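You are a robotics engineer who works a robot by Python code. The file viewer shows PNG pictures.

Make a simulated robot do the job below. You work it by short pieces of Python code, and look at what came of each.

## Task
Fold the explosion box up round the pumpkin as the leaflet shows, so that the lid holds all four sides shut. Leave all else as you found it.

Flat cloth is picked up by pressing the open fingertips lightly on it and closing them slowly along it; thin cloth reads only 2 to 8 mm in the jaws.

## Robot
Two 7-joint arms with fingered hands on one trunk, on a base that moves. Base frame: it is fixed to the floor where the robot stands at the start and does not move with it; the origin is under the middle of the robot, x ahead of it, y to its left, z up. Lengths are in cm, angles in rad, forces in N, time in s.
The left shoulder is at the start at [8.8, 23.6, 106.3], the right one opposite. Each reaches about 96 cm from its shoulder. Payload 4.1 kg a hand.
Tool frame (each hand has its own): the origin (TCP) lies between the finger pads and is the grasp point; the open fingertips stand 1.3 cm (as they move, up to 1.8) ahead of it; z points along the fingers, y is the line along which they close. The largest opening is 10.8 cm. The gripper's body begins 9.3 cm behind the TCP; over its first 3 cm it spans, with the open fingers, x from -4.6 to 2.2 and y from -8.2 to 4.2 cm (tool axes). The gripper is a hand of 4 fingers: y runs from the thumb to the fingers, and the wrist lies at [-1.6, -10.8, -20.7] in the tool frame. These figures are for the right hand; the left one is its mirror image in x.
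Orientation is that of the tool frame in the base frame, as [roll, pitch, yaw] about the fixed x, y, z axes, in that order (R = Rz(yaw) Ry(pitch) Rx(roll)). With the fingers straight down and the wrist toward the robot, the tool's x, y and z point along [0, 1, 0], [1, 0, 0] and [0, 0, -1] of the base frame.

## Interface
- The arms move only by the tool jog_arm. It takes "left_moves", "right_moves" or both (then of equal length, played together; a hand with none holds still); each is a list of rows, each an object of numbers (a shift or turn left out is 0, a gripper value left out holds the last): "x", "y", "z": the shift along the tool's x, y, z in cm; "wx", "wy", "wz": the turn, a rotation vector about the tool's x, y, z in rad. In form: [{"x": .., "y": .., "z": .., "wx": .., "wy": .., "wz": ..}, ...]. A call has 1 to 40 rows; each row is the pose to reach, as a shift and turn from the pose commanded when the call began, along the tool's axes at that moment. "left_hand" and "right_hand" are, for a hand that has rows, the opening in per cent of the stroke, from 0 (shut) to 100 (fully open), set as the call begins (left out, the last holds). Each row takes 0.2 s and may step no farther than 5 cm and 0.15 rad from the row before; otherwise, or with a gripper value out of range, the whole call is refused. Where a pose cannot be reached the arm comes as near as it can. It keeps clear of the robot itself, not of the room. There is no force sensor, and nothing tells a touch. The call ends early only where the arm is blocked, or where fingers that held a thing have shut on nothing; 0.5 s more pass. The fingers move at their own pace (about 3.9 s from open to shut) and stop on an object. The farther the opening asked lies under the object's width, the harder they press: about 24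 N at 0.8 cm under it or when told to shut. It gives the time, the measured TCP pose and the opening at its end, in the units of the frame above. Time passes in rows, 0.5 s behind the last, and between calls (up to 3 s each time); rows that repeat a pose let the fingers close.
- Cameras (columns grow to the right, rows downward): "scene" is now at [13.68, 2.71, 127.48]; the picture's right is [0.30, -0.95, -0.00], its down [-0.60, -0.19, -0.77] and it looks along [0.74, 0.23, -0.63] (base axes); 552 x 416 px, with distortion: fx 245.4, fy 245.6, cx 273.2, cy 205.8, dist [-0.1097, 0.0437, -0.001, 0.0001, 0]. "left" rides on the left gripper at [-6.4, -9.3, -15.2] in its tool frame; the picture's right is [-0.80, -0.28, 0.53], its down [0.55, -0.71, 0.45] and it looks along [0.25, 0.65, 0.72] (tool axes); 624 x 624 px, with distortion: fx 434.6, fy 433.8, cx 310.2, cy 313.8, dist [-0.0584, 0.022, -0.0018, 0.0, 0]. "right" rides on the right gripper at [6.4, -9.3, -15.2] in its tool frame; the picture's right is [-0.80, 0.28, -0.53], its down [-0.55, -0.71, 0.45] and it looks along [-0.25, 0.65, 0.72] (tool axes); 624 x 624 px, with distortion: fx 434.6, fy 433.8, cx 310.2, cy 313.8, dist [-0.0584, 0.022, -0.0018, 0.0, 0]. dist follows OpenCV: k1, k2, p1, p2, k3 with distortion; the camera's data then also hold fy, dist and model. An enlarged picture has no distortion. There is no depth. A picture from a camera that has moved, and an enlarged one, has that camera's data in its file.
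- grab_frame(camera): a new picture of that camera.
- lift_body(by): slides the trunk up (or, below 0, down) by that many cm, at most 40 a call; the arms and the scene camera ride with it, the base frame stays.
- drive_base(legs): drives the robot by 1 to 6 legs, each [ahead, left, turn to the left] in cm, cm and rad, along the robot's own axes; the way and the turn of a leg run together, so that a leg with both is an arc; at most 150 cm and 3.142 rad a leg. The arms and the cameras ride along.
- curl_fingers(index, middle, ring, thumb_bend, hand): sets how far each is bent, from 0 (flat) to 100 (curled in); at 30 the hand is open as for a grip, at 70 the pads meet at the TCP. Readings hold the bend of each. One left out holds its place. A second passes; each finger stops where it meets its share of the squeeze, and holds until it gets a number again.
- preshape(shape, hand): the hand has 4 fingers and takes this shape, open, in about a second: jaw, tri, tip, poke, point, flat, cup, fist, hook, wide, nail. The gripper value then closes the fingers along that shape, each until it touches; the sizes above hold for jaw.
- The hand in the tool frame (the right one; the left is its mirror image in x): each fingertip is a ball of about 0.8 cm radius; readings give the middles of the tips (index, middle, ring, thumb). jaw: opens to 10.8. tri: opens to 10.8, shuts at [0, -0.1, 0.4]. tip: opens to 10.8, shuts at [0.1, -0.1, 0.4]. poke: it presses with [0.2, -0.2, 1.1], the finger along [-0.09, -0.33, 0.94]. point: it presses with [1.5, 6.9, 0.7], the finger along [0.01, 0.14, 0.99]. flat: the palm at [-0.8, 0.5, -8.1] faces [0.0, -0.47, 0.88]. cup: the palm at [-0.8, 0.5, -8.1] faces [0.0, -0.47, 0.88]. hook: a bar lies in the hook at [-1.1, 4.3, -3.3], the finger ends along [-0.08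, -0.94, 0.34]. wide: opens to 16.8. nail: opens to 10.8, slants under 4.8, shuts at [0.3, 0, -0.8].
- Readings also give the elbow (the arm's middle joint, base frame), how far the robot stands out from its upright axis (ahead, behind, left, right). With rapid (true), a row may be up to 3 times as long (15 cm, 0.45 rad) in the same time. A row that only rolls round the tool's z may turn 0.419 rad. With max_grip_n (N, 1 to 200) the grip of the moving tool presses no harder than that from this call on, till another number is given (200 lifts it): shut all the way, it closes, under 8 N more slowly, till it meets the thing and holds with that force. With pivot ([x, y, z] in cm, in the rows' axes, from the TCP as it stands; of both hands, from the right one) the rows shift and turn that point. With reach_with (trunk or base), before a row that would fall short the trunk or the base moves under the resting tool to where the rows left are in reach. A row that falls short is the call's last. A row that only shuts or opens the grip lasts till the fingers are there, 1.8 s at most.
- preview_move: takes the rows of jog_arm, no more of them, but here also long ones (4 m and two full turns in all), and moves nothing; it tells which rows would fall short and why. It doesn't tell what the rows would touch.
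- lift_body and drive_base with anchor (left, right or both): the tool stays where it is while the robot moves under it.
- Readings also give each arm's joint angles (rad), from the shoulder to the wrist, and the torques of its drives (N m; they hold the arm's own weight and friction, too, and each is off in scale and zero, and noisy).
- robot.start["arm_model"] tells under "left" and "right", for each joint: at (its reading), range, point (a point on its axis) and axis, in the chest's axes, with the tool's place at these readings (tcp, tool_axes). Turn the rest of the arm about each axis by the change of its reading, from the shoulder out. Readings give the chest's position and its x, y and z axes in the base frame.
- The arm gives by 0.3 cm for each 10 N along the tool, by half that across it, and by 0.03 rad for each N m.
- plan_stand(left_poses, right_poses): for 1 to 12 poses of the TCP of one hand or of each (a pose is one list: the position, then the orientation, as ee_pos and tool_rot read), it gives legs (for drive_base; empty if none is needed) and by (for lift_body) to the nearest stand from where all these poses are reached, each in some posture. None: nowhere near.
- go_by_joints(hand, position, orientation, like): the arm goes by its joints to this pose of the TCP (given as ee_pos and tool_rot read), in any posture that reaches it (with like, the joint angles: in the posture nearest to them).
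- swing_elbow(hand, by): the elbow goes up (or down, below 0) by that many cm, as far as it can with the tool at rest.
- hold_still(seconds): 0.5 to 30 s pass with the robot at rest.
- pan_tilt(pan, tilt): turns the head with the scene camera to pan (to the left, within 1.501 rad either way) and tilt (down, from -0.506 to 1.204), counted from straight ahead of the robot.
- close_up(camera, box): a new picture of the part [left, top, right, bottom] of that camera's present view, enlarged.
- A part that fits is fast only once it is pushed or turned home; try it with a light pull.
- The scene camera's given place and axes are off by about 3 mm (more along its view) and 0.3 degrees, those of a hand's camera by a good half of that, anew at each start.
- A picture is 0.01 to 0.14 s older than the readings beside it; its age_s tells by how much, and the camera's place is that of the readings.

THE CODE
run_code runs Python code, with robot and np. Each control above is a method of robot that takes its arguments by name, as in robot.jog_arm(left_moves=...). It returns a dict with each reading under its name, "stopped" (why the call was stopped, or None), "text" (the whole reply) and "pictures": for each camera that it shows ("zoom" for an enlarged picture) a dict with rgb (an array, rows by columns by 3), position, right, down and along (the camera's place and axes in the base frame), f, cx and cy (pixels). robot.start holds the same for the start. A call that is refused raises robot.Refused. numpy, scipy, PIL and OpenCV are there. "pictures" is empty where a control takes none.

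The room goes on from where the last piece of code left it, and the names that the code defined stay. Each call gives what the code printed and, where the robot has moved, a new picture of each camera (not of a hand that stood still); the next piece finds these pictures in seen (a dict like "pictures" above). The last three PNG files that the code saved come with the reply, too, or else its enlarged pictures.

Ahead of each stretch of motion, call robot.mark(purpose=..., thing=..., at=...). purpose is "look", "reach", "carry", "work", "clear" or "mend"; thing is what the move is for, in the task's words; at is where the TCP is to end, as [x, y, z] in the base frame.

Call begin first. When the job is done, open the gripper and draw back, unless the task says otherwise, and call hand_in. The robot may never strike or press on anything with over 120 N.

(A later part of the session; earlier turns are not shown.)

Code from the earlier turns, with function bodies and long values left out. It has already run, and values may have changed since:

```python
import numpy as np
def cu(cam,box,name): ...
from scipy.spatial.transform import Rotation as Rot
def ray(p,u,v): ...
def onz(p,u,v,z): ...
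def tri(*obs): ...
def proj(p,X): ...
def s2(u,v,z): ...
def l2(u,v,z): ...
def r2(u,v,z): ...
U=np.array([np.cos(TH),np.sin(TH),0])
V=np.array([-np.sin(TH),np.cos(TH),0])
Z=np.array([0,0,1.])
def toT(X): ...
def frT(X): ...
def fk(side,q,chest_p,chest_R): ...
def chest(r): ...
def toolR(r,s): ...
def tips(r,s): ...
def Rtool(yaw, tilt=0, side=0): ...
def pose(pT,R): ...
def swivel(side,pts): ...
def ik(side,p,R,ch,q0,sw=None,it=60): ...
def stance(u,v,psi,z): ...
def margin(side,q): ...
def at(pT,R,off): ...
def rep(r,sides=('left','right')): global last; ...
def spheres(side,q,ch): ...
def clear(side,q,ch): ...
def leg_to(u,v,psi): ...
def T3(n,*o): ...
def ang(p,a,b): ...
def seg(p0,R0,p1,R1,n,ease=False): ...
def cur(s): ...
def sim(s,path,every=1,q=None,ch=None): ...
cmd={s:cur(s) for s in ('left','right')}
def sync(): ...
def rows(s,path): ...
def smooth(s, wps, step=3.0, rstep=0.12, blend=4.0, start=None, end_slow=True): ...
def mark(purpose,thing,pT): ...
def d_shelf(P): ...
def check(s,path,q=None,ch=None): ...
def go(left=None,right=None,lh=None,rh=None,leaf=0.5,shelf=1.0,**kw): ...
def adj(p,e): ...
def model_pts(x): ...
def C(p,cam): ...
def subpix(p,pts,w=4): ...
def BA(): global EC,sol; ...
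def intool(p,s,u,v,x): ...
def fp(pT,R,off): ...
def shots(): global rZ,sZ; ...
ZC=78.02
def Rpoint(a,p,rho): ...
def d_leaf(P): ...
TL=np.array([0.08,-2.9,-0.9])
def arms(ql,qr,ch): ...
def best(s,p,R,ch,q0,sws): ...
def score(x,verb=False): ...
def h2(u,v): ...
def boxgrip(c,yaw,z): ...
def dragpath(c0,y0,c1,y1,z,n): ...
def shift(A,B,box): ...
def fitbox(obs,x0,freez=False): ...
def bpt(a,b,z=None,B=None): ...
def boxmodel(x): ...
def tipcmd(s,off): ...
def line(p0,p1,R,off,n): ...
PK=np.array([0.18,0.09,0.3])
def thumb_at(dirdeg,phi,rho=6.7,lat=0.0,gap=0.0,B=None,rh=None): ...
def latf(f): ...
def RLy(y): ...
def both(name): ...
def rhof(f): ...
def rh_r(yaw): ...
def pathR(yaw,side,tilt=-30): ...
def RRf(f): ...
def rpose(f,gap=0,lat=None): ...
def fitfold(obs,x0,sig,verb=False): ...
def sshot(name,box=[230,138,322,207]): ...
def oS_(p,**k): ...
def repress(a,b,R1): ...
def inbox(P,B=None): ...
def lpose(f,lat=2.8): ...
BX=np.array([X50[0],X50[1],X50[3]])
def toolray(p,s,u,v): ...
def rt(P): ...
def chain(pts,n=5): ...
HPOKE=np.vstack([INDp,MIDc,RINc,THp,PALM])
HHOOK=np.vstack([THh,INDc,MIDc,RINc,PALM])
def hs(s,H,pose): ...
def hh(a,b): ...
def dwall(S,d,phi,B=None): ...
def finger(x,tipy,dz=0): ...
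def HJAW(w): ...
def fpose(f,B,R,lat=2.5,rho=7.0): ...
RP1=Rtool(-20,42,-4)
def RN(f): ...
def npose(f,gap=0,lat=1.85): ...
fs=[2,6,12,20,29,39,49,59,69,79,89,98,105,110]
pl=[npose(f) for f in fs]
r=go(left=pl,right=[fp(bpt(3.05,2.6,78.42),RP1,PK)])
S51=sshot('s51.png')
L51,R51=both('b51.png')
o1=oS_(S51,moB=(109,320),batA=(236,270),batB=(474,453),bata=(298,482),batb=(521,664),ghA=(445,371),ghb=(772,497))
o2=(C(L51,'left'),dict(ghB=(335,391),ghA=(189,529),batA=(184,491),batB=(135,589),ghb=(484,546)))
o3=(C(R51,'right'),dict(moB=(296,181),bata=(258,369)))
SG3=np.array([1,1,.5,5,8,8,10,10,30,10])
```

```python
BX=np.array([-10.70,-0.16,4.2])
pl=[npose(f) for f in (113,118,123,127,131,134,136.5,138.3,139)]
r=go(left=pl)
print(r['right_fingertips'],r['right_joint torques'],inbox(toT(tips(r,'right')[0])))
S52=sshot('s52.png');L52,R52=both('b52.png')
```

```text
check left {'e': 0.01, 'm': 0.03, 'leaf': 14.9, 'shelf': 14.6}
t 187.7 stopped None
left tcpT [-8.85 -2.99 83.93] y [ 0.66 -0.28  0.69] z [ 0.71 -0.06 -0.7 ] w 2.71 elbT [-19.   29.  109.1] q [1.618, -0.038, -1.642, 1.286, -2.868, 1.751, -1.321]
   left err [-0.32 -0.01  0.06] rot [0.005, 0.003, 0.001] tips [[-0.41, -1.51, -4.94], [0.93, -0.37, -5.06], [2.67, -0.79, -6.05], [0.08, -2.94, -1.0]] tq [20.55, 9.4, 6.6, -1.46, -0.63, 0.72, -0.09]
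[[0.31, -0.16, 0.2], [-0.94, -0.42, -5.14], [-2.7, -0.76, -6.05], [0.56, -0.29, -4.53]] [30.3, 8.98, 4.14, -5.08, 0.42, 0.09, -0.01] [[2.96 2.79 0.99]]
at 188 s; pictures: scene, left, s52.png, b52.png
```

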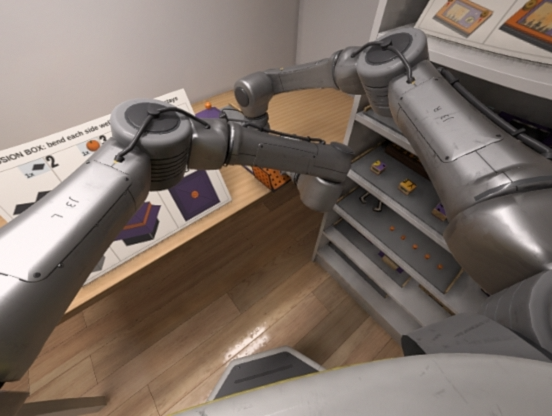

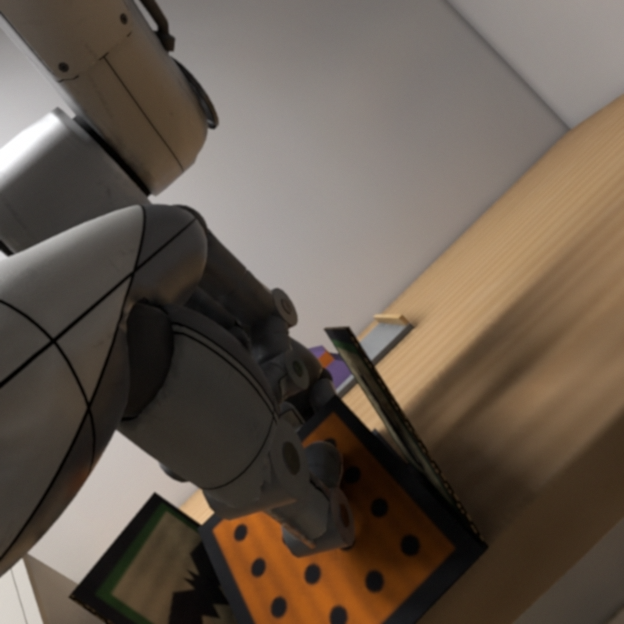

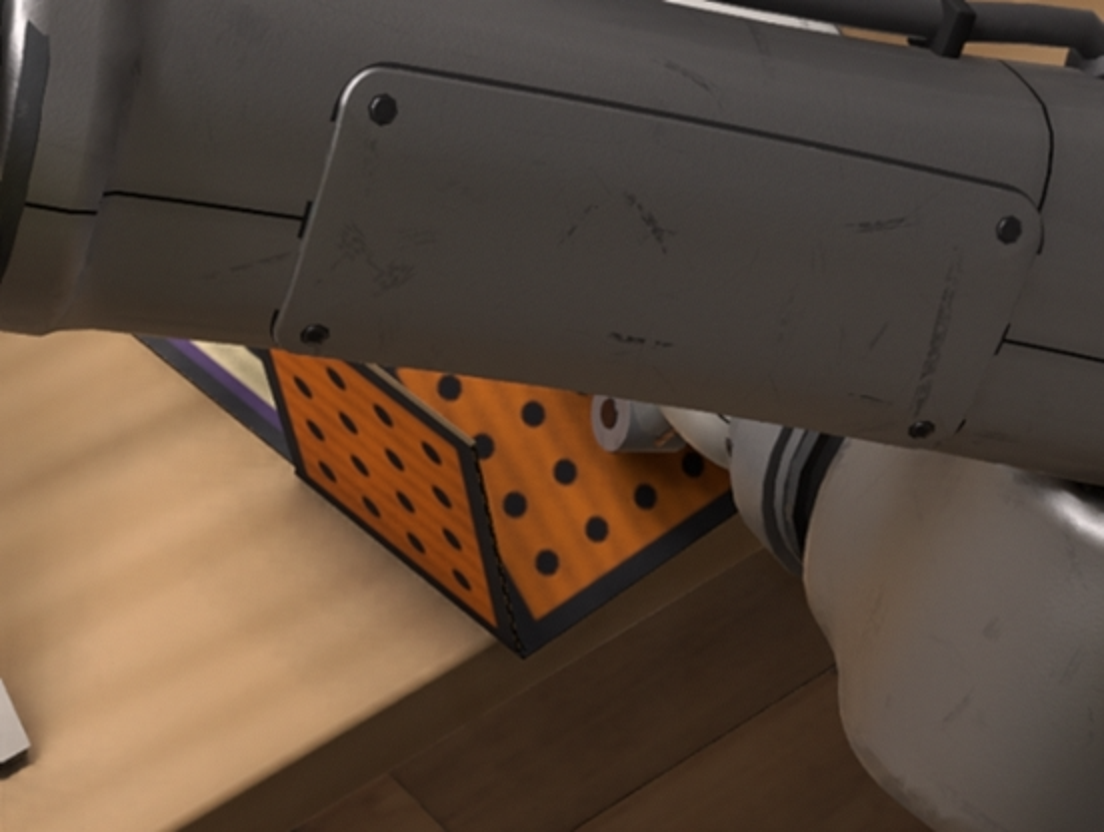

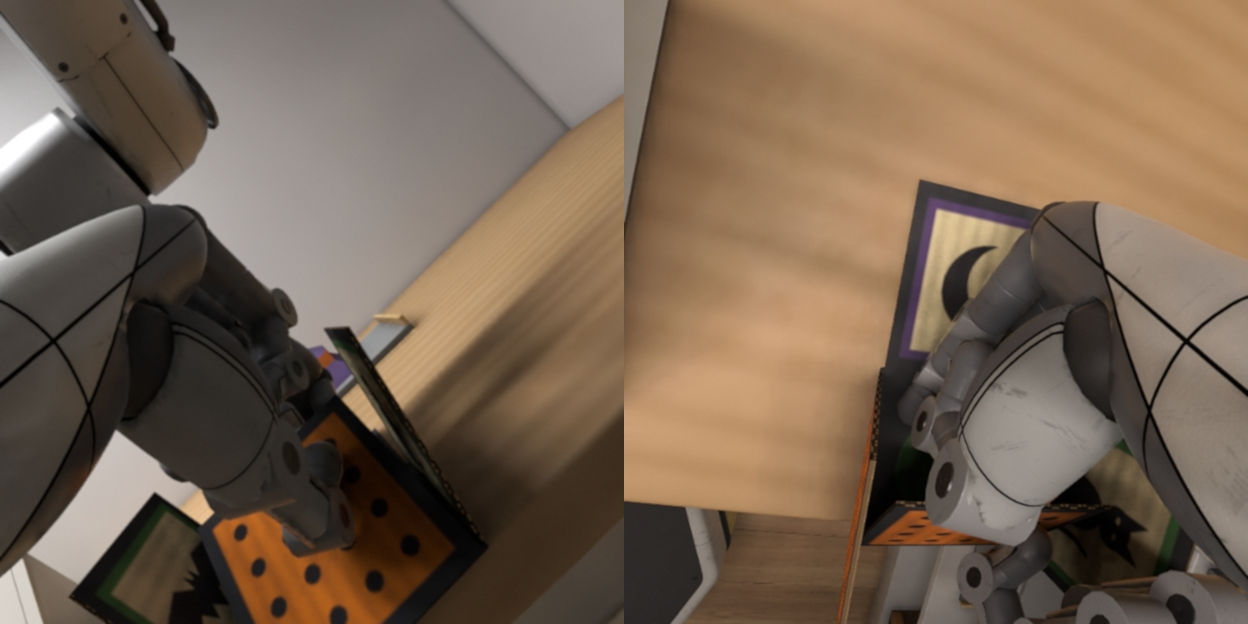

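```python
o1=oS_(S52,batB=(473,444),bata=(296,473),batb=(521,657))
o2=(C(L52,'left'),dict(ghB=(338,394),ghA=(199,529),batA=(156,493),batB=(69,596),ghb=(487,547),catB=(324,328),catA=(349,327)))
o3=(C(R52,'right'),dict(moB=(296,180),bata=(258,368),ghA=(273,503),ghB=(493,507),gha=(241,545)))
X52=fitfold([o1,o2,o3],[BX[0],BX[1],ZC,BX[2],0,0,0,80,135,79],SG3,True)
X52b=fitfold([o2,o3],[BX[0],BX[1],ZC,BX[2],0,0,0,80,135,79],SG3,True)
```

```text
fold [-10.55  -0.2   77.84   5.04   0.23   0.05   1.51  79.05 134.26  78.98] res cm 0.39
{'batB': [0.03, 0.1], 'bata': [0.15, 0.13], 'batb': [0.09, -0.06]}
{'ghB': [-0.06, -0.18], 'ghA': [-0.05, -0.17], 'batA': [-0.13, 0.03], 'batB': [0.09, -0.08], 'ghb': [-0.02, -0.11], 'catB': [0.0, 0.02], 'catA': [-0.03, -0.06]}
{'moB': [0.03, 0.08], 'bata': [0.07, 0.11], 'ghA': [0.14, 0.03], 'ghB': [-0.28, -0.1], 'gha': [-0.39, -0.26]}
fold [-10.61  -0.25  77.82   5.28   0.33  -0.2    3.12  79.27 134.37  79.02] res cm 0.34
{'ghB': [-0.05, -0.17], 'ghA': [-0.02, -0.11], 'batA': [-0.1, 0.08], 'batB': [0.12, -0.05], 'ghb': [0.04, -0.14], 'catB': [-0.01, 0.03], 'catA': [-0.02, -0.08]}
{'moB': [0.04, 0.14], 'bata': [0.08, 0.18], 'ghA': [0.13, 0.05], 'ghB': [-0.28, -0.08], 'gha': [-0.34, -0.2]}
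at 188 s; pictures: none, as the robot has not moved
```

```python
def npose2(f): return fp(thumb_at(180,f,5.8,1.85,rh=0.9),Rtool(-14,-45,np.interp(f,[139,143],[9,8])),TL)
r=go(left=[npose2(f) for f in (140.3,141.8,143,143.5)])
print(r['right_fingertips'],r['right_joint torques'],inbox(toT(tips(r,'right')[0])))
L53,R53=both('b53.png')
```

```text
check left {'e': 0.02, 'm': 0.03, 'leaf': 14.5, 'shelf': 14.9}
t 189.0 stopped None
left tcpT [-8.51 -3.04 83.73] y [ 0.67 -0.26  0.7 ] z [ 0.71 -0.07 -0.7 ] w 2.59 elbT [-19.   29.3 109. ] q [1.625, -0.033, -1.653, 1.288, -2.857, 1.742, -1.29]
   left err [-0.33 -0.11  0.16] rot [0.004, 0.003, -0.004] tips [[-0.41, -1.51, -4.94], [0.93, -0.37, -5.06], [2.67, -0.79, -6.05], [0.1, -2.73, -0.99]] tq [19.19, 9.8, 5.7, -2.49, -0.44, 0.8, -0.15]
[[0.27, -0.23, 0.19], [-1.05, -0.44, -5.09], [-2.7, -0.76, -6.05], [0.56, -0.29, -4.53]] [29.28, 8.87, 4.67, -3.82, 0.73, 0.4, -0.11] [[2.91 2.75 1.04]]
at 189 s; pictures: scene, b53.png
```

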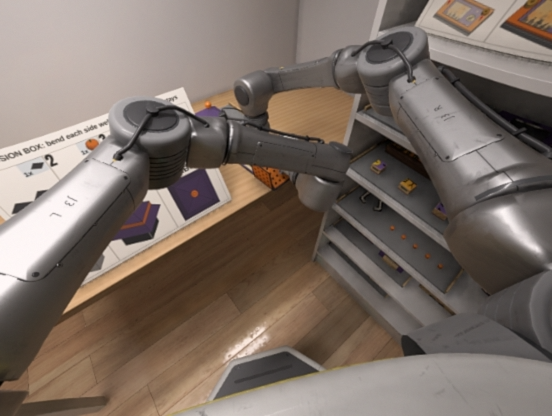

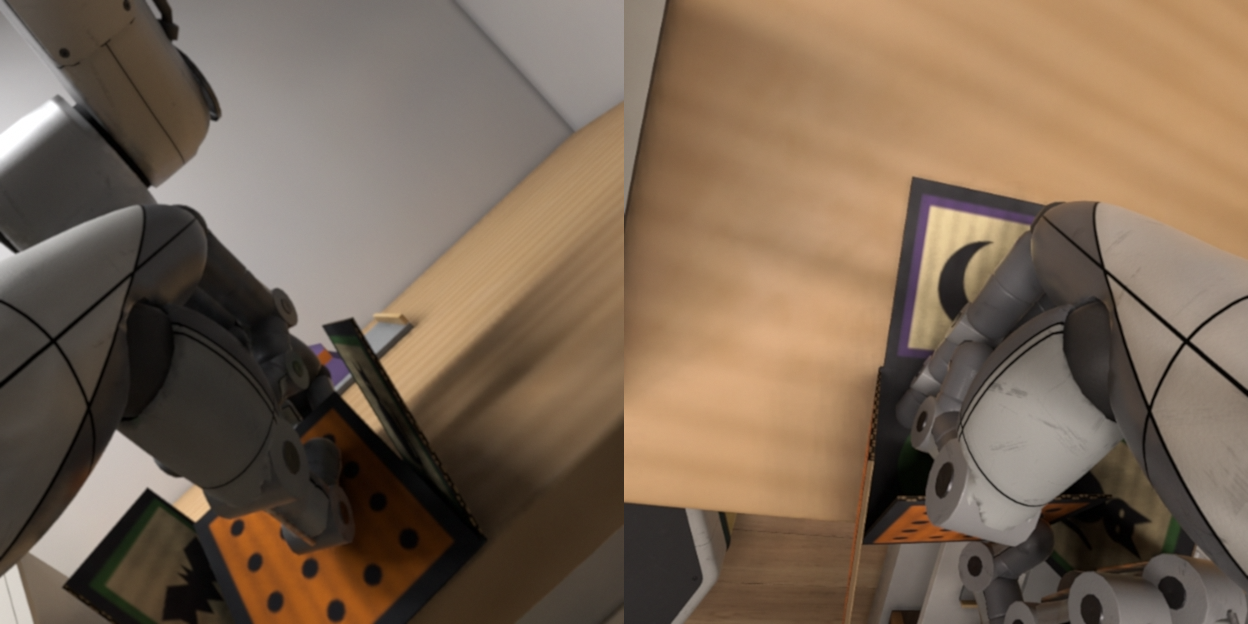

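```python
o2=(C(L53,'left'),dict(ghB=(335,391),ghA=(194,523),batA=(149,488),batB=(63,587),ghb=(487,540),catB=(323,324),catA=(354,318)))
o3=(C(R53,'right'),dict(moB=(289,177),bata=(257,367),ghA=(274,497),ghB=(487,495)))
X53=fitfold([o2,o3],[BX[0],BX[1],ZC,BX[2],0,0,0,80,135,79],SG3,True)
r=robot.hold_still(seconds=7);last=r
pl=[npose(f) for f in (139,134,127,119,110,101,93,86,79,73,69,67)]
r=go(left=pl)
print(r['right_fingertips'],r['right_joint torques'],inbox(toT(tips(r,'right')[0])))
S54=sshot('s54.png');L54,R54=both('b54.png')
```

```text
fold [-10.38  -0.21  77.74   6.26  -0.39  -0.14   0.51  79.48 135.34  77.98] res cm 0.14
{'ghB': [0.0, -0.11], 'ghA': [0.01, -0.03], 'batA': [-0.11, 0.04], 'batB': [0.13, -0.0], 'ghb': [-0.14, 0.03], 'catB': [0.02, 0.03], 'catA': [0.0, 0.02]}
{'moB': [0.04, 0.07], 'bata': [0.03, 0.05], 'ghA': [0.04, -0.0], 'ghB': [-0.1, -0.01]}
check left {'e': 0.02, 'm': 0.03, 'leaf': 14.9, 'shelf': 14.5}
t 198.9 stopped None
left tcpT [-15.75  -3.36  84.92] y [ 0.8  -0.24  0.54] z [ 0.53 -0.14 -0.84] w 2.78 elbT [-19.5  28.7 112.7] q [1.716, -0.028, -1.595, 1.395, -2.608, 1.714, -1.161]
   left err [-0.16  0.11  0.16] rot [-0.005, 0.001, 0.005] tips [[-0.41, -1.51, -4.94], [0.93, -0.37, -5.06], [2.67, -0.79, -6.05], [0.08, -3.05, -0.88]] tq [20.43, 8.89, 8.37, -1.93, -0.65, 0.49, -0.04]
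[[0.31, -0.08, 0.39], [-0.92, -0.37, -5.09], [-2.66, -0.86, -5.98], [0.56, -0.29, -4.53]] [27.39, 8.83, 3.46, -5.56, -0.46, -0.63, -0.04] [[3.04 2.72 0.85]]
at 199 s; pictures: scene, left, s54.png, b54.png
```

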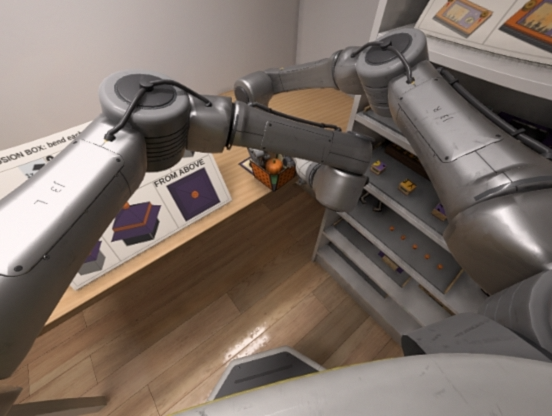

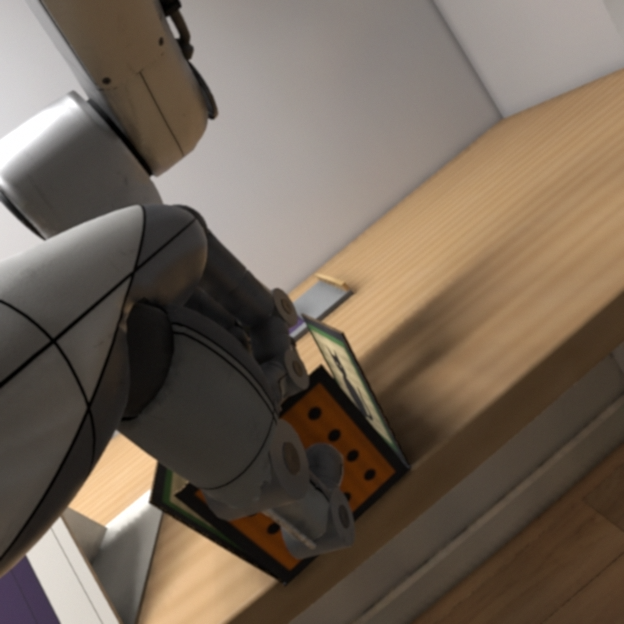

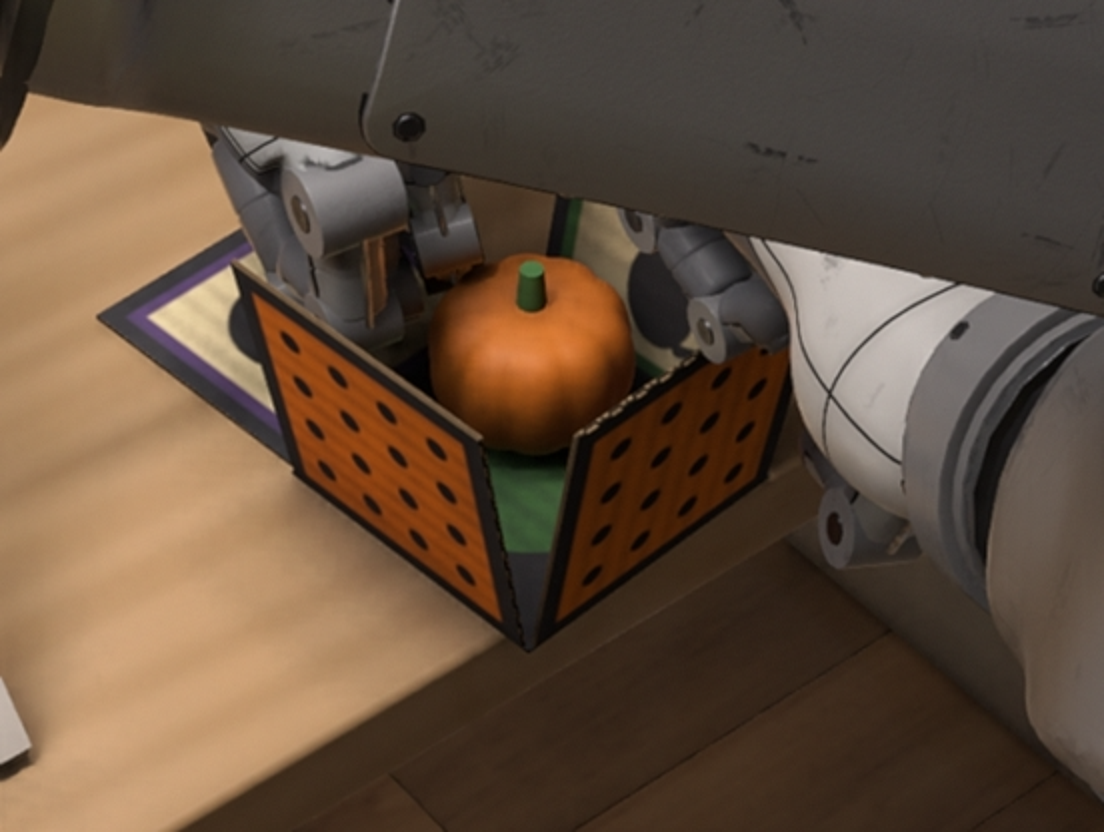

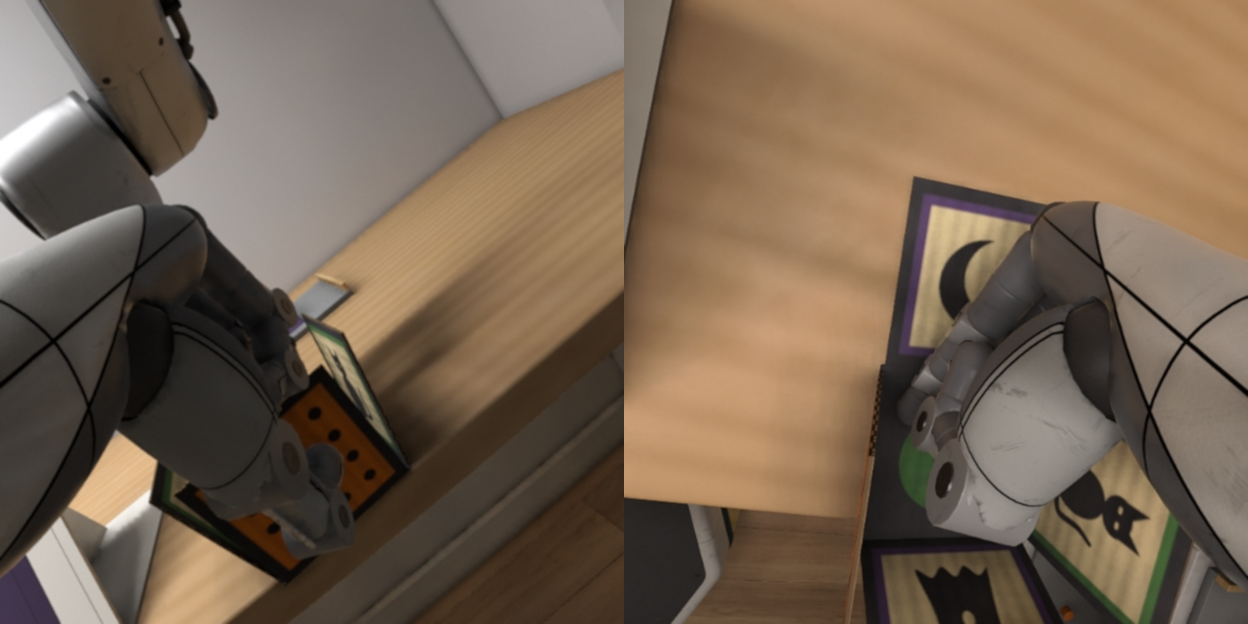

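```python
o1=oS_(S54,moB=(97,317),batA=(233,262),batB=(481,440),bata=(295,473),batb=(527,652),ghA=(574,434),ghb=(766,480))
o2=(C(L54,'left'),dict(ghB=(322,365),ghA=(174,496),batB=(149,502),ghb=(411,468),batb=(285,583),catB=(303,316),catA=(342,333)))
o3=(C(R54,'right'),dict(moB=(290,177),bata=(258,365),batA=(249,457)))
X54=fitfold([o1,o2,o3],[BX[0],BX[1],ZC,BX[2],0,0,0,80,80,79],SG3,True)
SG4=np.array([1,1,.05,5,.2,.2,1,30,30,30])
X54s=fitfold([o1],[BX[0],BX[1],ZC-.08,BX[2],0,0,0,80,80,79],SG4,True)
print(inbox(toT(onz(o1[0],*h2(531,270),82.7)),X54[[0,1,3]]))
print(toT(np.array(last['chest position'])))
```

```text
fold [-10.39  -0.2   77.86   6.37  -0.34   0.35  -0.15  79.77  81.58  78.42] res cm 0.18
{'moB': [-0.02, 0.03], 'batA': [0.06, 0.02], 'batB': [0.1, 0.08], 'bata': [0.09, 0.1], 'batb': [0.0, -0.02], 'ghA': [0.09, 0.08], 'ghb': [-0.04, 0.05]}
{'ghB': [0.01, -0.09], 'ghA': [-0.02, -0.13], 'batB': [-0.05, 0.03], 'ghb': [-0.11, 0.11], 'batb': [-0.04, 0.06], 'catB': [-0.14, -0.16], 'catA': [0.06, 0.01]}
{'moB': [0.03, -0.09], 'bata': [0.04, -0.01], 'batA': [0.03, -0.18]}
fold [-10.4   -0.18  77.95   6.15  -0.02   0.03  -0.01  79.88  81.71  79.  ] res cm 0.08
{'moB': [0.0, -0.0], 'batA': [-0.0, -0.02], 'batB': [0.01, 0.03], 'bata': [0.08, 0.07], 'batb': [-0.03, -0.06], 'ghA': [-0.02, 0.02], 'ghb': [-0.04, -0.01]}
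[[ 1.66 -1.61  4.68]]
[-62.46  39.72 110.32]
at 199 s; pictures: none, as the robot has not moved
```

```python
BX=np.array([-10.39,-0.2,6.3]);ch=chest(last)
def RPI(B,side=25,tilt=-10): return Rtool(B[2]-90,0,0)@Rot.from_rotvec([np.deg2rad(tilt),0,0]).as_matrix()@Rot.from_rotvec([0,np.deg2rad(side),0]).as_matrix()
PO=np.array([0,-.05,.35])
def pinch(B,up=-2.7,rho=6.6,side=25): return fp(bpt(up,4.25+rho*np.cos(np.deg2rad(79.8)),ZC-.06+rho*np.sin(np.deg2rad(79.8)),B),RPI(B,side),PO)
B2=np.array([-8.4,-0.6,3.0])
for side in (20,26,32):
  for up in (-2.4,-2.8):
    p=pinch(B2,up,6.5,side);S=hs('left',HJAW(0),p);So=hs('left',HJAW(3),p)
    o=[]
    for ry,rt_,rs,lat in ((-20,42,-2,2.4),(-12,42,4,1.8),(-12,48,6,1.8)):
        oo=[]
        for f in (110,125,139):
            SR=hs('right',HPOKE,fpose(f,B2,Rtool(ry,rt_,rs),lat,np.interp(f,[90,139],[7,5.6])));oo.append((hh(S,SR),dwall(SR,270,78.5,B2),dwall(SR[3:],0,f,B2)))
        o.append(np.min(oo,0).tolist())
    print(side,up,'N',dwall(S,180,81.6,B2),dwall(So,180,81.6,B2),'F',min(dwall(S,0,f,B2) for f in range(110,141,3)),o, 'tips',inbox(S[[0,15,30,45],:3],B2)[:,[0,2]].round(1).tolist())
for t in (15,22,28,34):
    for ry in (-20,-10):
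        p=fp(bpt(13.4,2.3,78.95),Rtool(ry,t,0),PK);c,Q=check('right',seg(*cmd['right'],*p,12));print(t,ry,{k:float(v) for k,v in c.items()},Q[-1])
```

```text
20 -2.4 N 0.4 0.48 F 0.18 [[-0.48, 1.07, 1.73], [0.31, 0.86, 1.76], [1.1, 0.72, 1.68]] tips [[-3.2, 6.1], [-1.4, 6.8], [0.1, 7.8], [-2.5, 6.2]]
20 -2.8 N 0.04 0.15 F 0.38 [[-0.13, 1.07, 1.73], [0.55, 0.86, 1.76], [1.36, 0.72, 1.68]] tips [[-3.6, 6.1], [-1.8, 6.8], [-0.3, 7.8], [-2.9, 6.2]]
26 -2.4 N 0.17 0.24 F 0.27 [[0.01, 1.07, 1.73], [0.69, 0.86, 1.76], [1.51, 0.72, 1.68]] tips [[-3.2, 6.1], [-1.5, 6.9], [-0.0, 8.0], [-2.5, 6.2]]
26 -2.8 N -0.2 -0.1 F 0.49 [[0.36, 1.07, 1.73], [0.97, 0.86, 1.76], [1.8, 0.72, 1.68]] tips [[-3.6, 6.1], [-1.9, 6.9], [-0.4, 8.0], [-2.9, 6.2]]
32 -2.4 N -0.11 0.02 F 0.37 [[0.46, 1.07, 1.73], [1.1, 0.86, 1.76], [1.85, 0.72, 1.68]] tips [[-3.1, 6.0], [-1.5, 7.0], [-0.2, 8.2], [-2.5, 6.2]]
32 -2.8 N -0.42 -0.35 F 0.59 [[0.78, 1.07, 1.73], [1.39, 0.86, 1.76], [2.11, 0.72, 1.68]] tips [[-3.5, 6.0], [-1.9, 7.0], [-0.6, 8.2], [-2.9, 6.2]]
15 -20 {'e': 0.0, 'm': 0.36, 'leaf': 0.6, 'shelf': 8.4} [ 1.62  0.55 -1.89  0.98 -1.37  0.85 -2.45]
15 -10 {'e': 0.0, 'm': 0.33, 'leaf': 1.4, 'shelf': 8.4} [ 1.59  0.56 -1.84  0.96 -1.34  0.83 -2.68]
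22 -20 {'e': 0.02, 'm': 0.35, 'leaf': 1.6, 'shelf': 8.6} [ 1.58  0.49 -1.85  0.81 -1.24  0.99 -2.62]
22 -10 {'e': 0.01, 'm': 0.18, 'leaf': 1.6, 'shelf': 8.6} [ 1.56  0.49 -1.81  0.79 -1.23  0.99 -2.83]
28 -20 {'e': 0.01, 'm': 0.25, 'leaf': 2.6, 'shelf': 8.7} [ 1.55  0.42 -1.83  0.62 -1.15  1.12 -2.76]
28 -10 {'e': 0.02, 'm': 0.05, 'leaf': 2.3, 'shelf': 8.7} [ 1.54  0.4  -1.81  0.6  -1.14  1.13 -2.95]
34 -20 {'e': 0.02, 'm': 0.08, 'leaf': 3.2, 'shelf': 8.8} [ 1.52  0.29 -1.83  0.34 -1.07  1.29 -2.92]
34 -10 {'e': 4.4, 'm': 0.03, 'leaf': 2.8, 'shelf': 8.9} [ 1.48  0.25 -1.6   0.26 -1.28  1.34 -2.97]
at 199 s; pictures: none, as the robot has not moved
```

```python
RF0=Rtool(-20,28,0)
HP=tipcmd('right',PK)
up=[fp(HP+[dx,0,dz],RP1,PK) for dx,dz in ((0,0.4),(0.15,1.0),(0.6,1.7))]
pr=up+smooth('right',[fp(bpt(7,2.4,80.7),Rtool(-20,37,-2),PK),fp(bpt(13.5,2.3,80.5),RF0,PK),fp(bpt(13.6,2.3,79.0),RF0,PK)],step=1.6,blend=1.0,start=up[-1])
PP=pinch(BX,-2.55,6.4,26)
PH=(PP[0]+Z*5.5-U*1.8+V*0.8,PP[1])
w1=fp(bpt(-9.3,-1.5,ZC+8.0),Rtool(-22,-29,2),TL)
pl=smooth('left',[w1,PH],step=2.2,rstep=0.125,blend=1.5)
n=max(len(pl),len(pr));print(len(pl),len(pr))
c,QL=check('left',pl);c2,QR=check('right',pr);print(c,c2)
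for i in range(n):
    a=pl[min(i,len(pl)-1)];b=pr[min(i,len(pr)-1)];SL=hs('left',HHOOK,a);SR=hs('right',HPOKE,b)
    print(i,inbox(SL[0,:3])[0].round(1),dwall(SL,180,81.6),dwall(SL,90,80),dwall(SL,270,78),'|',dwall(SR,90,80),dwall(SR,270,78),dwall(SR,0,0),'hh',hh(SL,SR),arms(QL[min(i,len(pl)-1)],QR[min(i,len(pr)-1)],ch))
S=hs('left',HJAW(10.8),PH);print([dwall(S,d,80) for d in (90,180,270)])
```

```text
12 13
{'e': np.float64(0.0), 'm': np.float64(0.27), 'leaf': np.float64(15.4), 'shelf': np.float64(15.5)} {'e': np.float64(0.02), 'm': np.float64(0.24), 'leaf': np.float64(2.5), 'shelf': np.float64(8.3)}
0 [-8.6 -1.5  6.6] 1.06 4.64 3.04 | 1.04 0.92 -0.12 hh 5.72 4.8
1 [-9.1 -1.2  7.8] 2.25 5.32 4.09 | 1.16 1.07 0.48 hh 6.31 4.2
2 [-8.8 -0.   8.5] 2.61 5.12 4.82 | 1.33 1.34 1.18 hh 6.41 4.3
3 [-8.4  1.2  8.9] 2.28 4.83 5.41 | 1.35 1.65 1.31 hh 6.54 4.1
4 [-7.9  2.5  9.4] 2.02 4.2 6.11 | 1.58 2.43 1.57 hh 7.11 4.1
5 [-7.4  3.7  9.8] 1.92 3.39 6.84 | 2.44 3.51 1.82 hh 7.95 4.1
6 [-6.9  5.  10.3] 2.11 2.91 7.67 | 3.47 4.53 1.89 hh 8.96 3.9
7 [-6.3  6.1 10.8] 2.82 2.89 8.52 | 4.37 5.51 1.85 hh 10.09 3.7
8 [-5.8  7.3 11.4] 3.86 3.36 9.46 | 5.36 6.55 1.8 hh 11.06 3.5
9 [-5.3  8.4 11.9] 4.97 4.13 10.32 | 6.33 7.66 1.76 hh 11.86 3.1
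10 [-4.9  9.1 12.2] 5.46 4.75 10.86 | 7.02 8.52 1.63 hh 12.3 2.6
11 [-4.7  9.4 12.4] 5.61 5.08 11.14 | 7.11 8.65 1.1 hh 12.3 1.9
12 [-4.7  9.4 12.4] 5.61 5.08 11.14 | 7.09 8.64 0.84 hh 12.22 1.6
[6.28, 3.73, 6.65]
at 199 s; pictures: none, as the robot has not moved
```

```python
PH=(PP[0]+Z*3.6-U*1.2+V*1.2,PP[1])
pl=smooth('left',[w1,PH],step=2.2,rstep=0.125,blend=1.5)
c,QL=check('left',pl)
for i in range(n):
    a=pl[min(i,len(pl)-1)];SL=hs('left',HHOOK,a)
    print(i,inbox(SL[0,:3])[0].round(1),dwall(SL,180,81.6),dwall(SL,90,80),arms(QL[min(i,len(pl)-1)],QR[min(i,len(pr)-1)],ch))
for w in (10.8,6,3):
    S=hs('left',HJAW(w),PH);print([dwall(S,d,80) for d in (90,180,270)])
def RFf(f): return Rtool(np.interp(f,[60,125],[-20,-15]),np.interp(f,[20,125],[28,47]),np.interp(f,[70,125],[0,4]))
def fpose2(f,B,gap=0): return fp(thumb_at(0,f,np.interp(f,[20,60,90,139],[7.3,7.0,6.9,5.8]),np.interp(f,[80,125],[2.4,2.0]),B=B,rh=0.85,gap=gap),RFf(f),PK)
c,QP=check('left',[PP,pinch(B2,-2.55,6.4,26)],q=QL[-1]);print(c,arms(QP[0],QR[-1],ch))
fs=[14,20,30,45,60,75,90,105,120,130,139];pf=[fpose2(f,B2) for f in fs];c,QF=check('right',pf,q=QR[-1]);print(c)
S=hs('left',HJAW(0),pinch(B2,-2.55,6.4,26))
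for f,p,q in zip(fs,pf,QF):
    SR=hs('right',HPOKE,p);print(f,arms(QP[1],q,ch),hh(S,SR),dwall(SR,270,78.5,B2),dwall(SR,90,80,B2),dwall(SR,0,f,B2),clear('right',q,ch),q)
a=spheres('left',QP[1],ch);b=spheres('right',QF[0],ch);D=np.linalg.norm(a[:,None,:3]-b[None,:,:3],axis=2)-a[:,None,3]-b[None,:,3];i,j=np.unravel_index(D.argmin(),D.shape);print(i,j,a[i],b[j])
```

```text
0 [-8.6 -1.5  6.6] 1.06 4.64 4.8
1 [-9.1 -1.2  7.8] 2.2 5.28 4.3
2 [-8.8 -0.   8.2] 2.51 4.91 4.5
3 [-8.2  1.3  8.5] 2.03 4.4 4.4
4 [-7.7  2.6  8.7] 1.54 3.82 4.6
5 [-7.1  3.9  9. ] 1.16 2.78 4.8
6 [-6.5  5.2  9.3] 1.18 1.96 4.9
7 [-5.9  6.3  9.6] 1.97 1.72 4.8
8 [-5.3  7.6  9.9] 3.11 2.16 4.7
9 [-4.7  8.7 10.2] 3.47 3.0 4.7
10 [-4.3  9.4 10.4] 3.65 3.67 4.3
11 [-4.1  9.7 10.5] 3.74 3.78 3.6
12 [-4.1  9.7 10.5] 3.74 3.78 3.3
[4.89, 2.07, 5.93]
[2.71, 1.71, 8.0]
[1.53, 1.5, 9.31]
{'e': np.float64(0.0), 'm': np.float64(0.36), 'leaf': np.float64(9.4), 'shelf': np.float64(24.3)} 5.8
{'e': np.float64(0.02), 'm': np.float64(0.1), 'leaf': np.float64(3.8), 'shelf': np.float64(7.3)}
14 5.2 8.2 7.0 5.18 -0.44 (4.0, 13.4) [ 1.54  0.41 -1.83  0.57 -1.14  1.14 -2.8 ]
20 5.8 8.13 6.97 5.15 -0.31 (3.8, 13.1) [ 1.55  0.42 -1.83  0.59 -1.14  1.14 -2.79]
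30 6.7 8.11 6.78 5.32 -0.12 (3.8, 13.1) [ 1.56  0.42 -1.82  0.58 -1.12  1.19 -2.81]
45 7.9 7.74 6.22 5.17 0.12 (3.9, 12.8) [ 1.58  0.44 -1.82  0.58 -1.11  1.25 -2.82]
60 8.9 6.98 5.46 4.42 0.1 (4.2, 12.1) [ 1.59  0.46 -1.82  0.62 -1.09  1.3  -2.82]
75 9.6 5.89 4.54 3.25 0.09 (4.6, 11.2) [ 1.6   0.49 -1.81  0.66 -1.08  1.34 -2.83]
90 8.9 4.36 3.38 2.46 0.09 (5.6, 10.0) [ 1.6   0.53 -1.8   0.71 -1.06  1.37 -2.85]
105 8.0 3.05 2.18 2.36 0.09 (6.5, 9.0) [ 1.58  0.56 -1.79  0.74 -1.05  1.4  -2.87]
120 7.2 2.09 1.38 2.37 0.1 (7.2, 8.4) [ 1.56  0.57 -1.79  0.76 -1.04  1.42 -2.9 ]
130 6.7 1.55 1.0 2.3 0.11 (7.5, 7.9) [ 1.55  0.58 -1.79  0.78 -1.03  1.42 -2.91]
139 6.1 1.09 0.76 2.18 0.12 (7.6, 7.3) [ 1.54  0.6  -1.79  0.82 -1.04  1.4  -2.89]
19 13 [-14.41   5.08  93.72   3.8 ] [ -9.41  -0.4  105.56   5.  ]
at 199 s; pictures: none, as the robot has not moved
```

```python
mark('reach','left side of the explosion box, to hold it for the last fold',toT(PP[0]))
r=go(left=pl,right=pr)
if not r['stopped']:
    r=robot.preshape(shape='jaw',hand='left');rep(r,('left',));print(r['left_fingertips'])
S55=sshot('s55.png',[222,130,314,199]);L55,R55=both('b55.png')
```

```text
check left {'e': 0.0, 'm': 0.27, 'leaf': 14.0, 'shelf': 15.5}
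check right {'e': 0.02, 'm': 0.24, 'leaf': 2.5, 'shelf': 8.3}
t 202.1 stopped None
left tcpT [-14.97   6.15  88.16] y [ 0.11 -0.98  0.17] z [ 0.46 -0.1  -0.88] w 2.78 elbT [-13.2  42.  127.3] q [1.957, 0.463, -1.796, 1.887, -2.435, 0.867, -1.913]
right tcpT [ 2.95  3.46 79.41] y [ 0.83 -0.3  -0.47] z [-0.44  0.16 -0.88] w 0.02 elbT [-29.7  -2.5 111.8] q [1.562, 0.429, -1.82, 0.654, -1.171, 1.126, -2.737]
   left err [-0.1   0.09 -0.02] rot [0.002, 0.003, -0.001] tips [[-0.41, -1.51, -4.94], [0.93, -0.37, -5.06], [2.67, -0.79, -6.05], [0.08, -3.05, -0.88]] tq [21.13, 8.61, 7.68, -2.8, -0.35, 0.34, -0.03]
   right err [0.08 0.07 0.1 ] rot [0.002, -0.004, -0.001] tips [[0.28, -0.05, 0.26], [-0.92, -0.37, -5.09], [-2.66, -0.86, -5.98], [0.56, -0.29, -4.53]] tq [36.63, 11.71, 4.97, -5.63, 0.86, -0.23, -0.03]
t 203.0 stopped None
left tcpT [-14.98   6.13  88.14] y [ 0.11 -0.98  0.17] z [ 0.45 -0.1  -0.89] w 10.25 elbT [-13.2  42.  127.3] q [1.957, 0.461, -1.796, 1.887, -2.435, 0.867, -1.911]
[[-0.86, 5.72, 0.5], [1.11, 5.51, 0.52], [2.77, 5.75, 0.13], [0.72, -5.98, 0.18]]
at 203 s; pictures: scene, right, left, s55.png, b55.png
```

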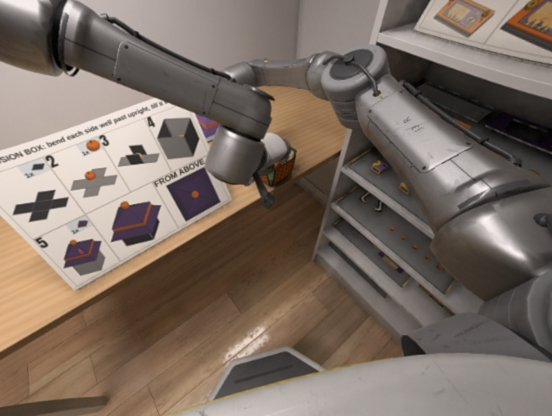

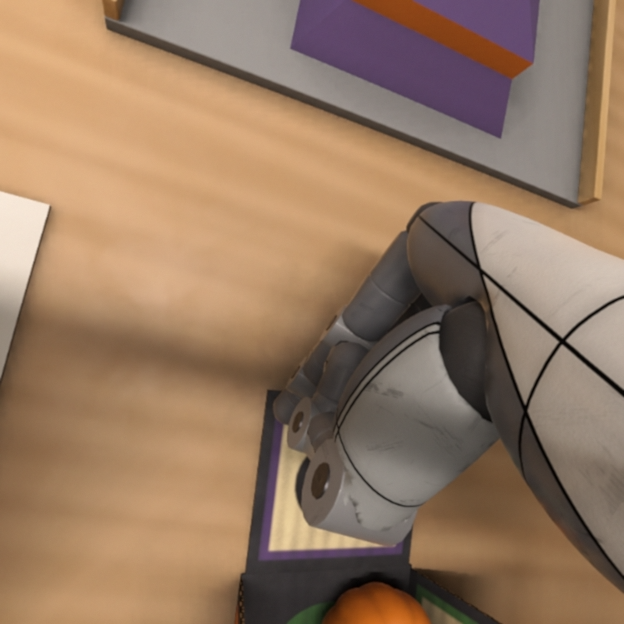

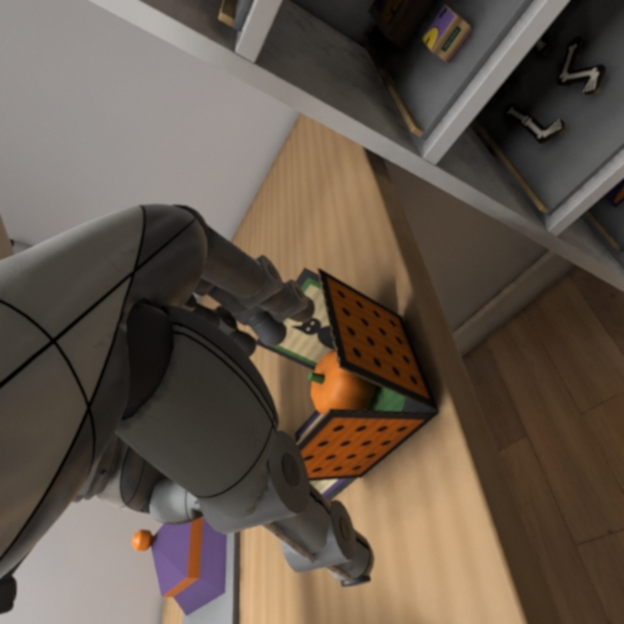

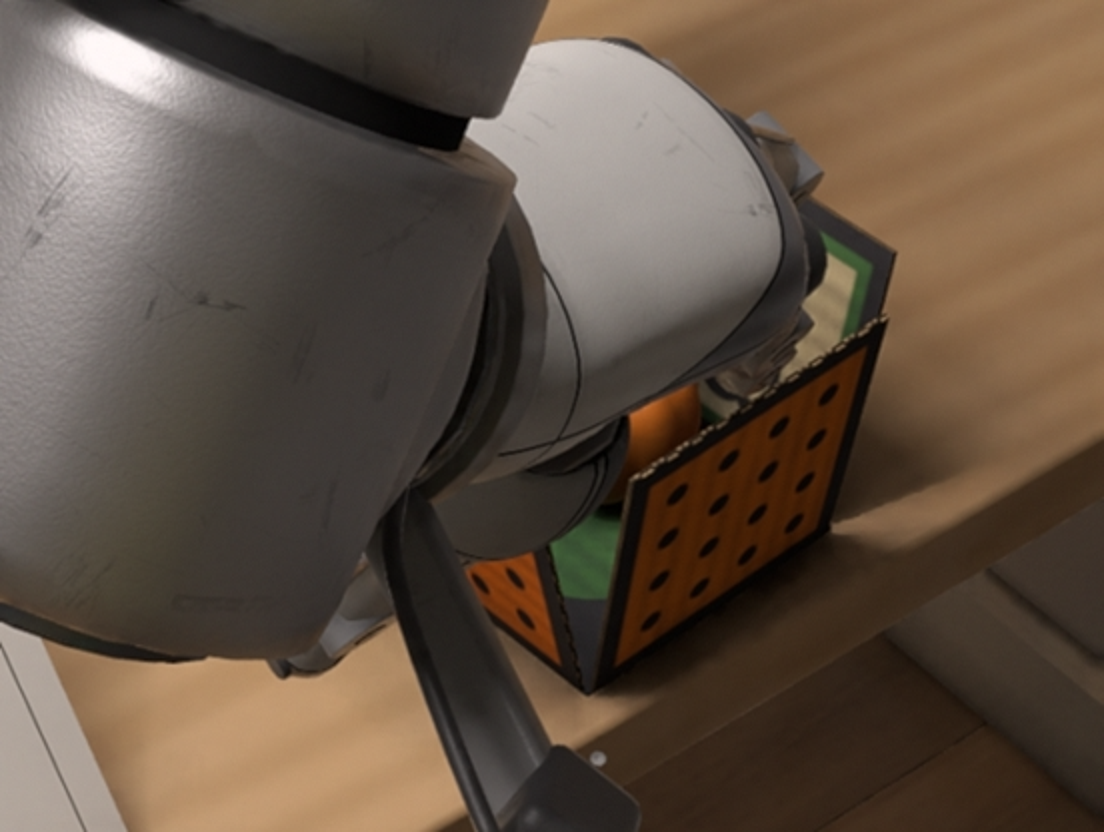

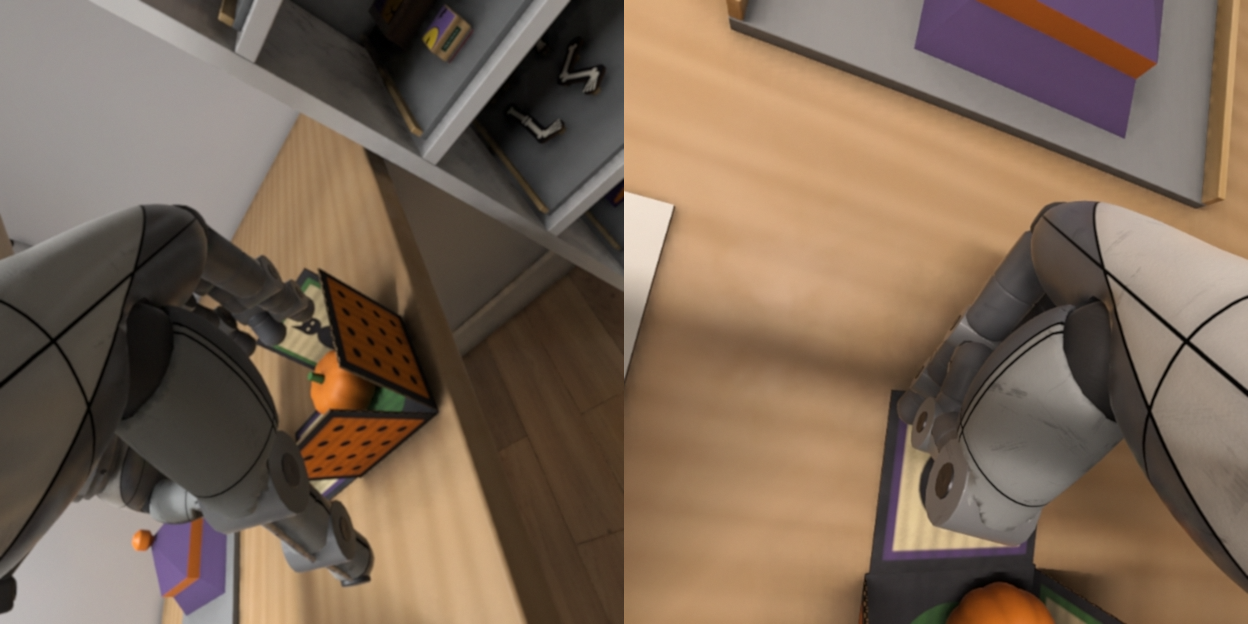

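```python
o1=oS_(S55,batb=(587,693),ghA=(631,477),ghb=(831,532),ghB=(886,315),catA=(894,251))
o2=(C(L55,'left'),dict(ghB=(319,269),ghA=(339,366),batB=(329,410),batb=(438,411),bata=(361,477),catA=(304,268)))
o3=(C(R55,'right'),dict(moB=(267,390),bata=(243,573),catb=(412,568)))
X55=fitfold([o1,o2,o3],[-8,BX[1],ZC,BX[2],0,0,0,80,80,79],SG3*[3,3,1,2,1,1,1,1,1,1],True)
B=X55[[0,1,3]];print(inbox(toT(tips(last,'right')[0]),B))
print(inbox(toT(onz(o2[0],310,376,82.7)),B))
```

```text
fold [-8.63 -0.47 77.95  4.89 -0.17 -0.59  2.53 77.89 81.32 78.81] res cm 0.35
{'batb': [-0.07, 0.12], 'ghA': [-0.11, 0.22], 'ghb': [-0.11, 0.05], 'ghB': [-0.07, 0.04], 'catA': [-0.07, 0.19]}
{'ghB': [-0.29, -0.24], 'ghA': [-0.1, -0.09], 'batB': [0.08, -0.03], 'batb': [-0.13, -0.13], 'bata': [-0.07, -0.35], 'catA': [-0.13, -0.21]}
{'moB': [0.07, -0.12], 'bata': [-0.16, -0.03], 'catb': [-0.23, -0.16]}
[[11.77  3.27  1.06]]
[[ 1.54 -1.22  4.68]]
at 203 s; pictures: none, as the robot has not moved
```

```python
BX=np.array([-8.6,-0.42,5.0])
PP=pinch(BX,-2.45,6.4,26)
p0=cmd['left']
a=(PP[0]+Z*2.6-U*0.4,PP[1])
pl=smooth('left',[a,PP],step=0.42,blend=0.8)
pr=smooth('right',[fp(bpt(12.6,2.8,79.5),RF0,PK),fp(bpt(13.6,2.4,79.2),RF0,PK),fp(bpt(13.7,2.4,78.95),RF0,PK)],step=0.6,blend=0.4)
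print(len(pl),len(pr))
mark('reach','left side of the explosion box, to hold it for the last fold',toT(PP[0]))
r=go(left=pl,right=pr,lh=20)
S56=sshot('s56.png',[222,130,314,199]);L56,R56=both('b56.png')
```

```text
17 6
check left {'e': 0.01, 'm': 0.37, 'leaf': 9.9, 'shelf': 24.3}
check right {'e': 0.02, 'm': 0.13, 'leaf': 3.0, 'shelf': 13.3}
t 207.3 stopped None
left tcpT [-11.77   4.75  84.63] y [ 0.09 -0.98  0.17] z [ 0.45 -0.11 -0.89] w 2.12 elbT [-12.   41.6 124. ] q [1.881, 0.442, -1.834, 1.77, -2.489, 0.764, -1.962]
right tcpT [ 4.85  2.98 79.07] y [ 0.83 -0.3  -0.47] z [-0.44  0.16 -0.88] w 0.02 elbT [-28.3  -0.  109.8] q [1.536, 0.344, -1.806, 0.457, -1.14, 1.171, -2.843]
   left err [-0.11  0.03  0.05] rot [0.003, -0.001, 0.002] tips [[-0.81, 1.79, 0.5], [1.0, 1.83, 0.38], [2.76, 1.89, 0.04], [0.01, -1.91, 0.29]] tq [23.05, 9.24, 8.22, -2.64, -0.37, 0.27, -0.01]
   right err [ 0.01  0.01 -0.19] rot [0.002, -0.001, 0.001] tips [[0.27, -0.07, 0.39], [-0.92, -0.37, -5.09], [-2.66, -0.86, -5.98], [0.56, -0.29, -4.53]] tq [37.08, 12.0, 3.72, -5.63, 0.86, -0.26, -0.1]
at 207 s; pictures: scene, right, left, s56.png, b56.png
```

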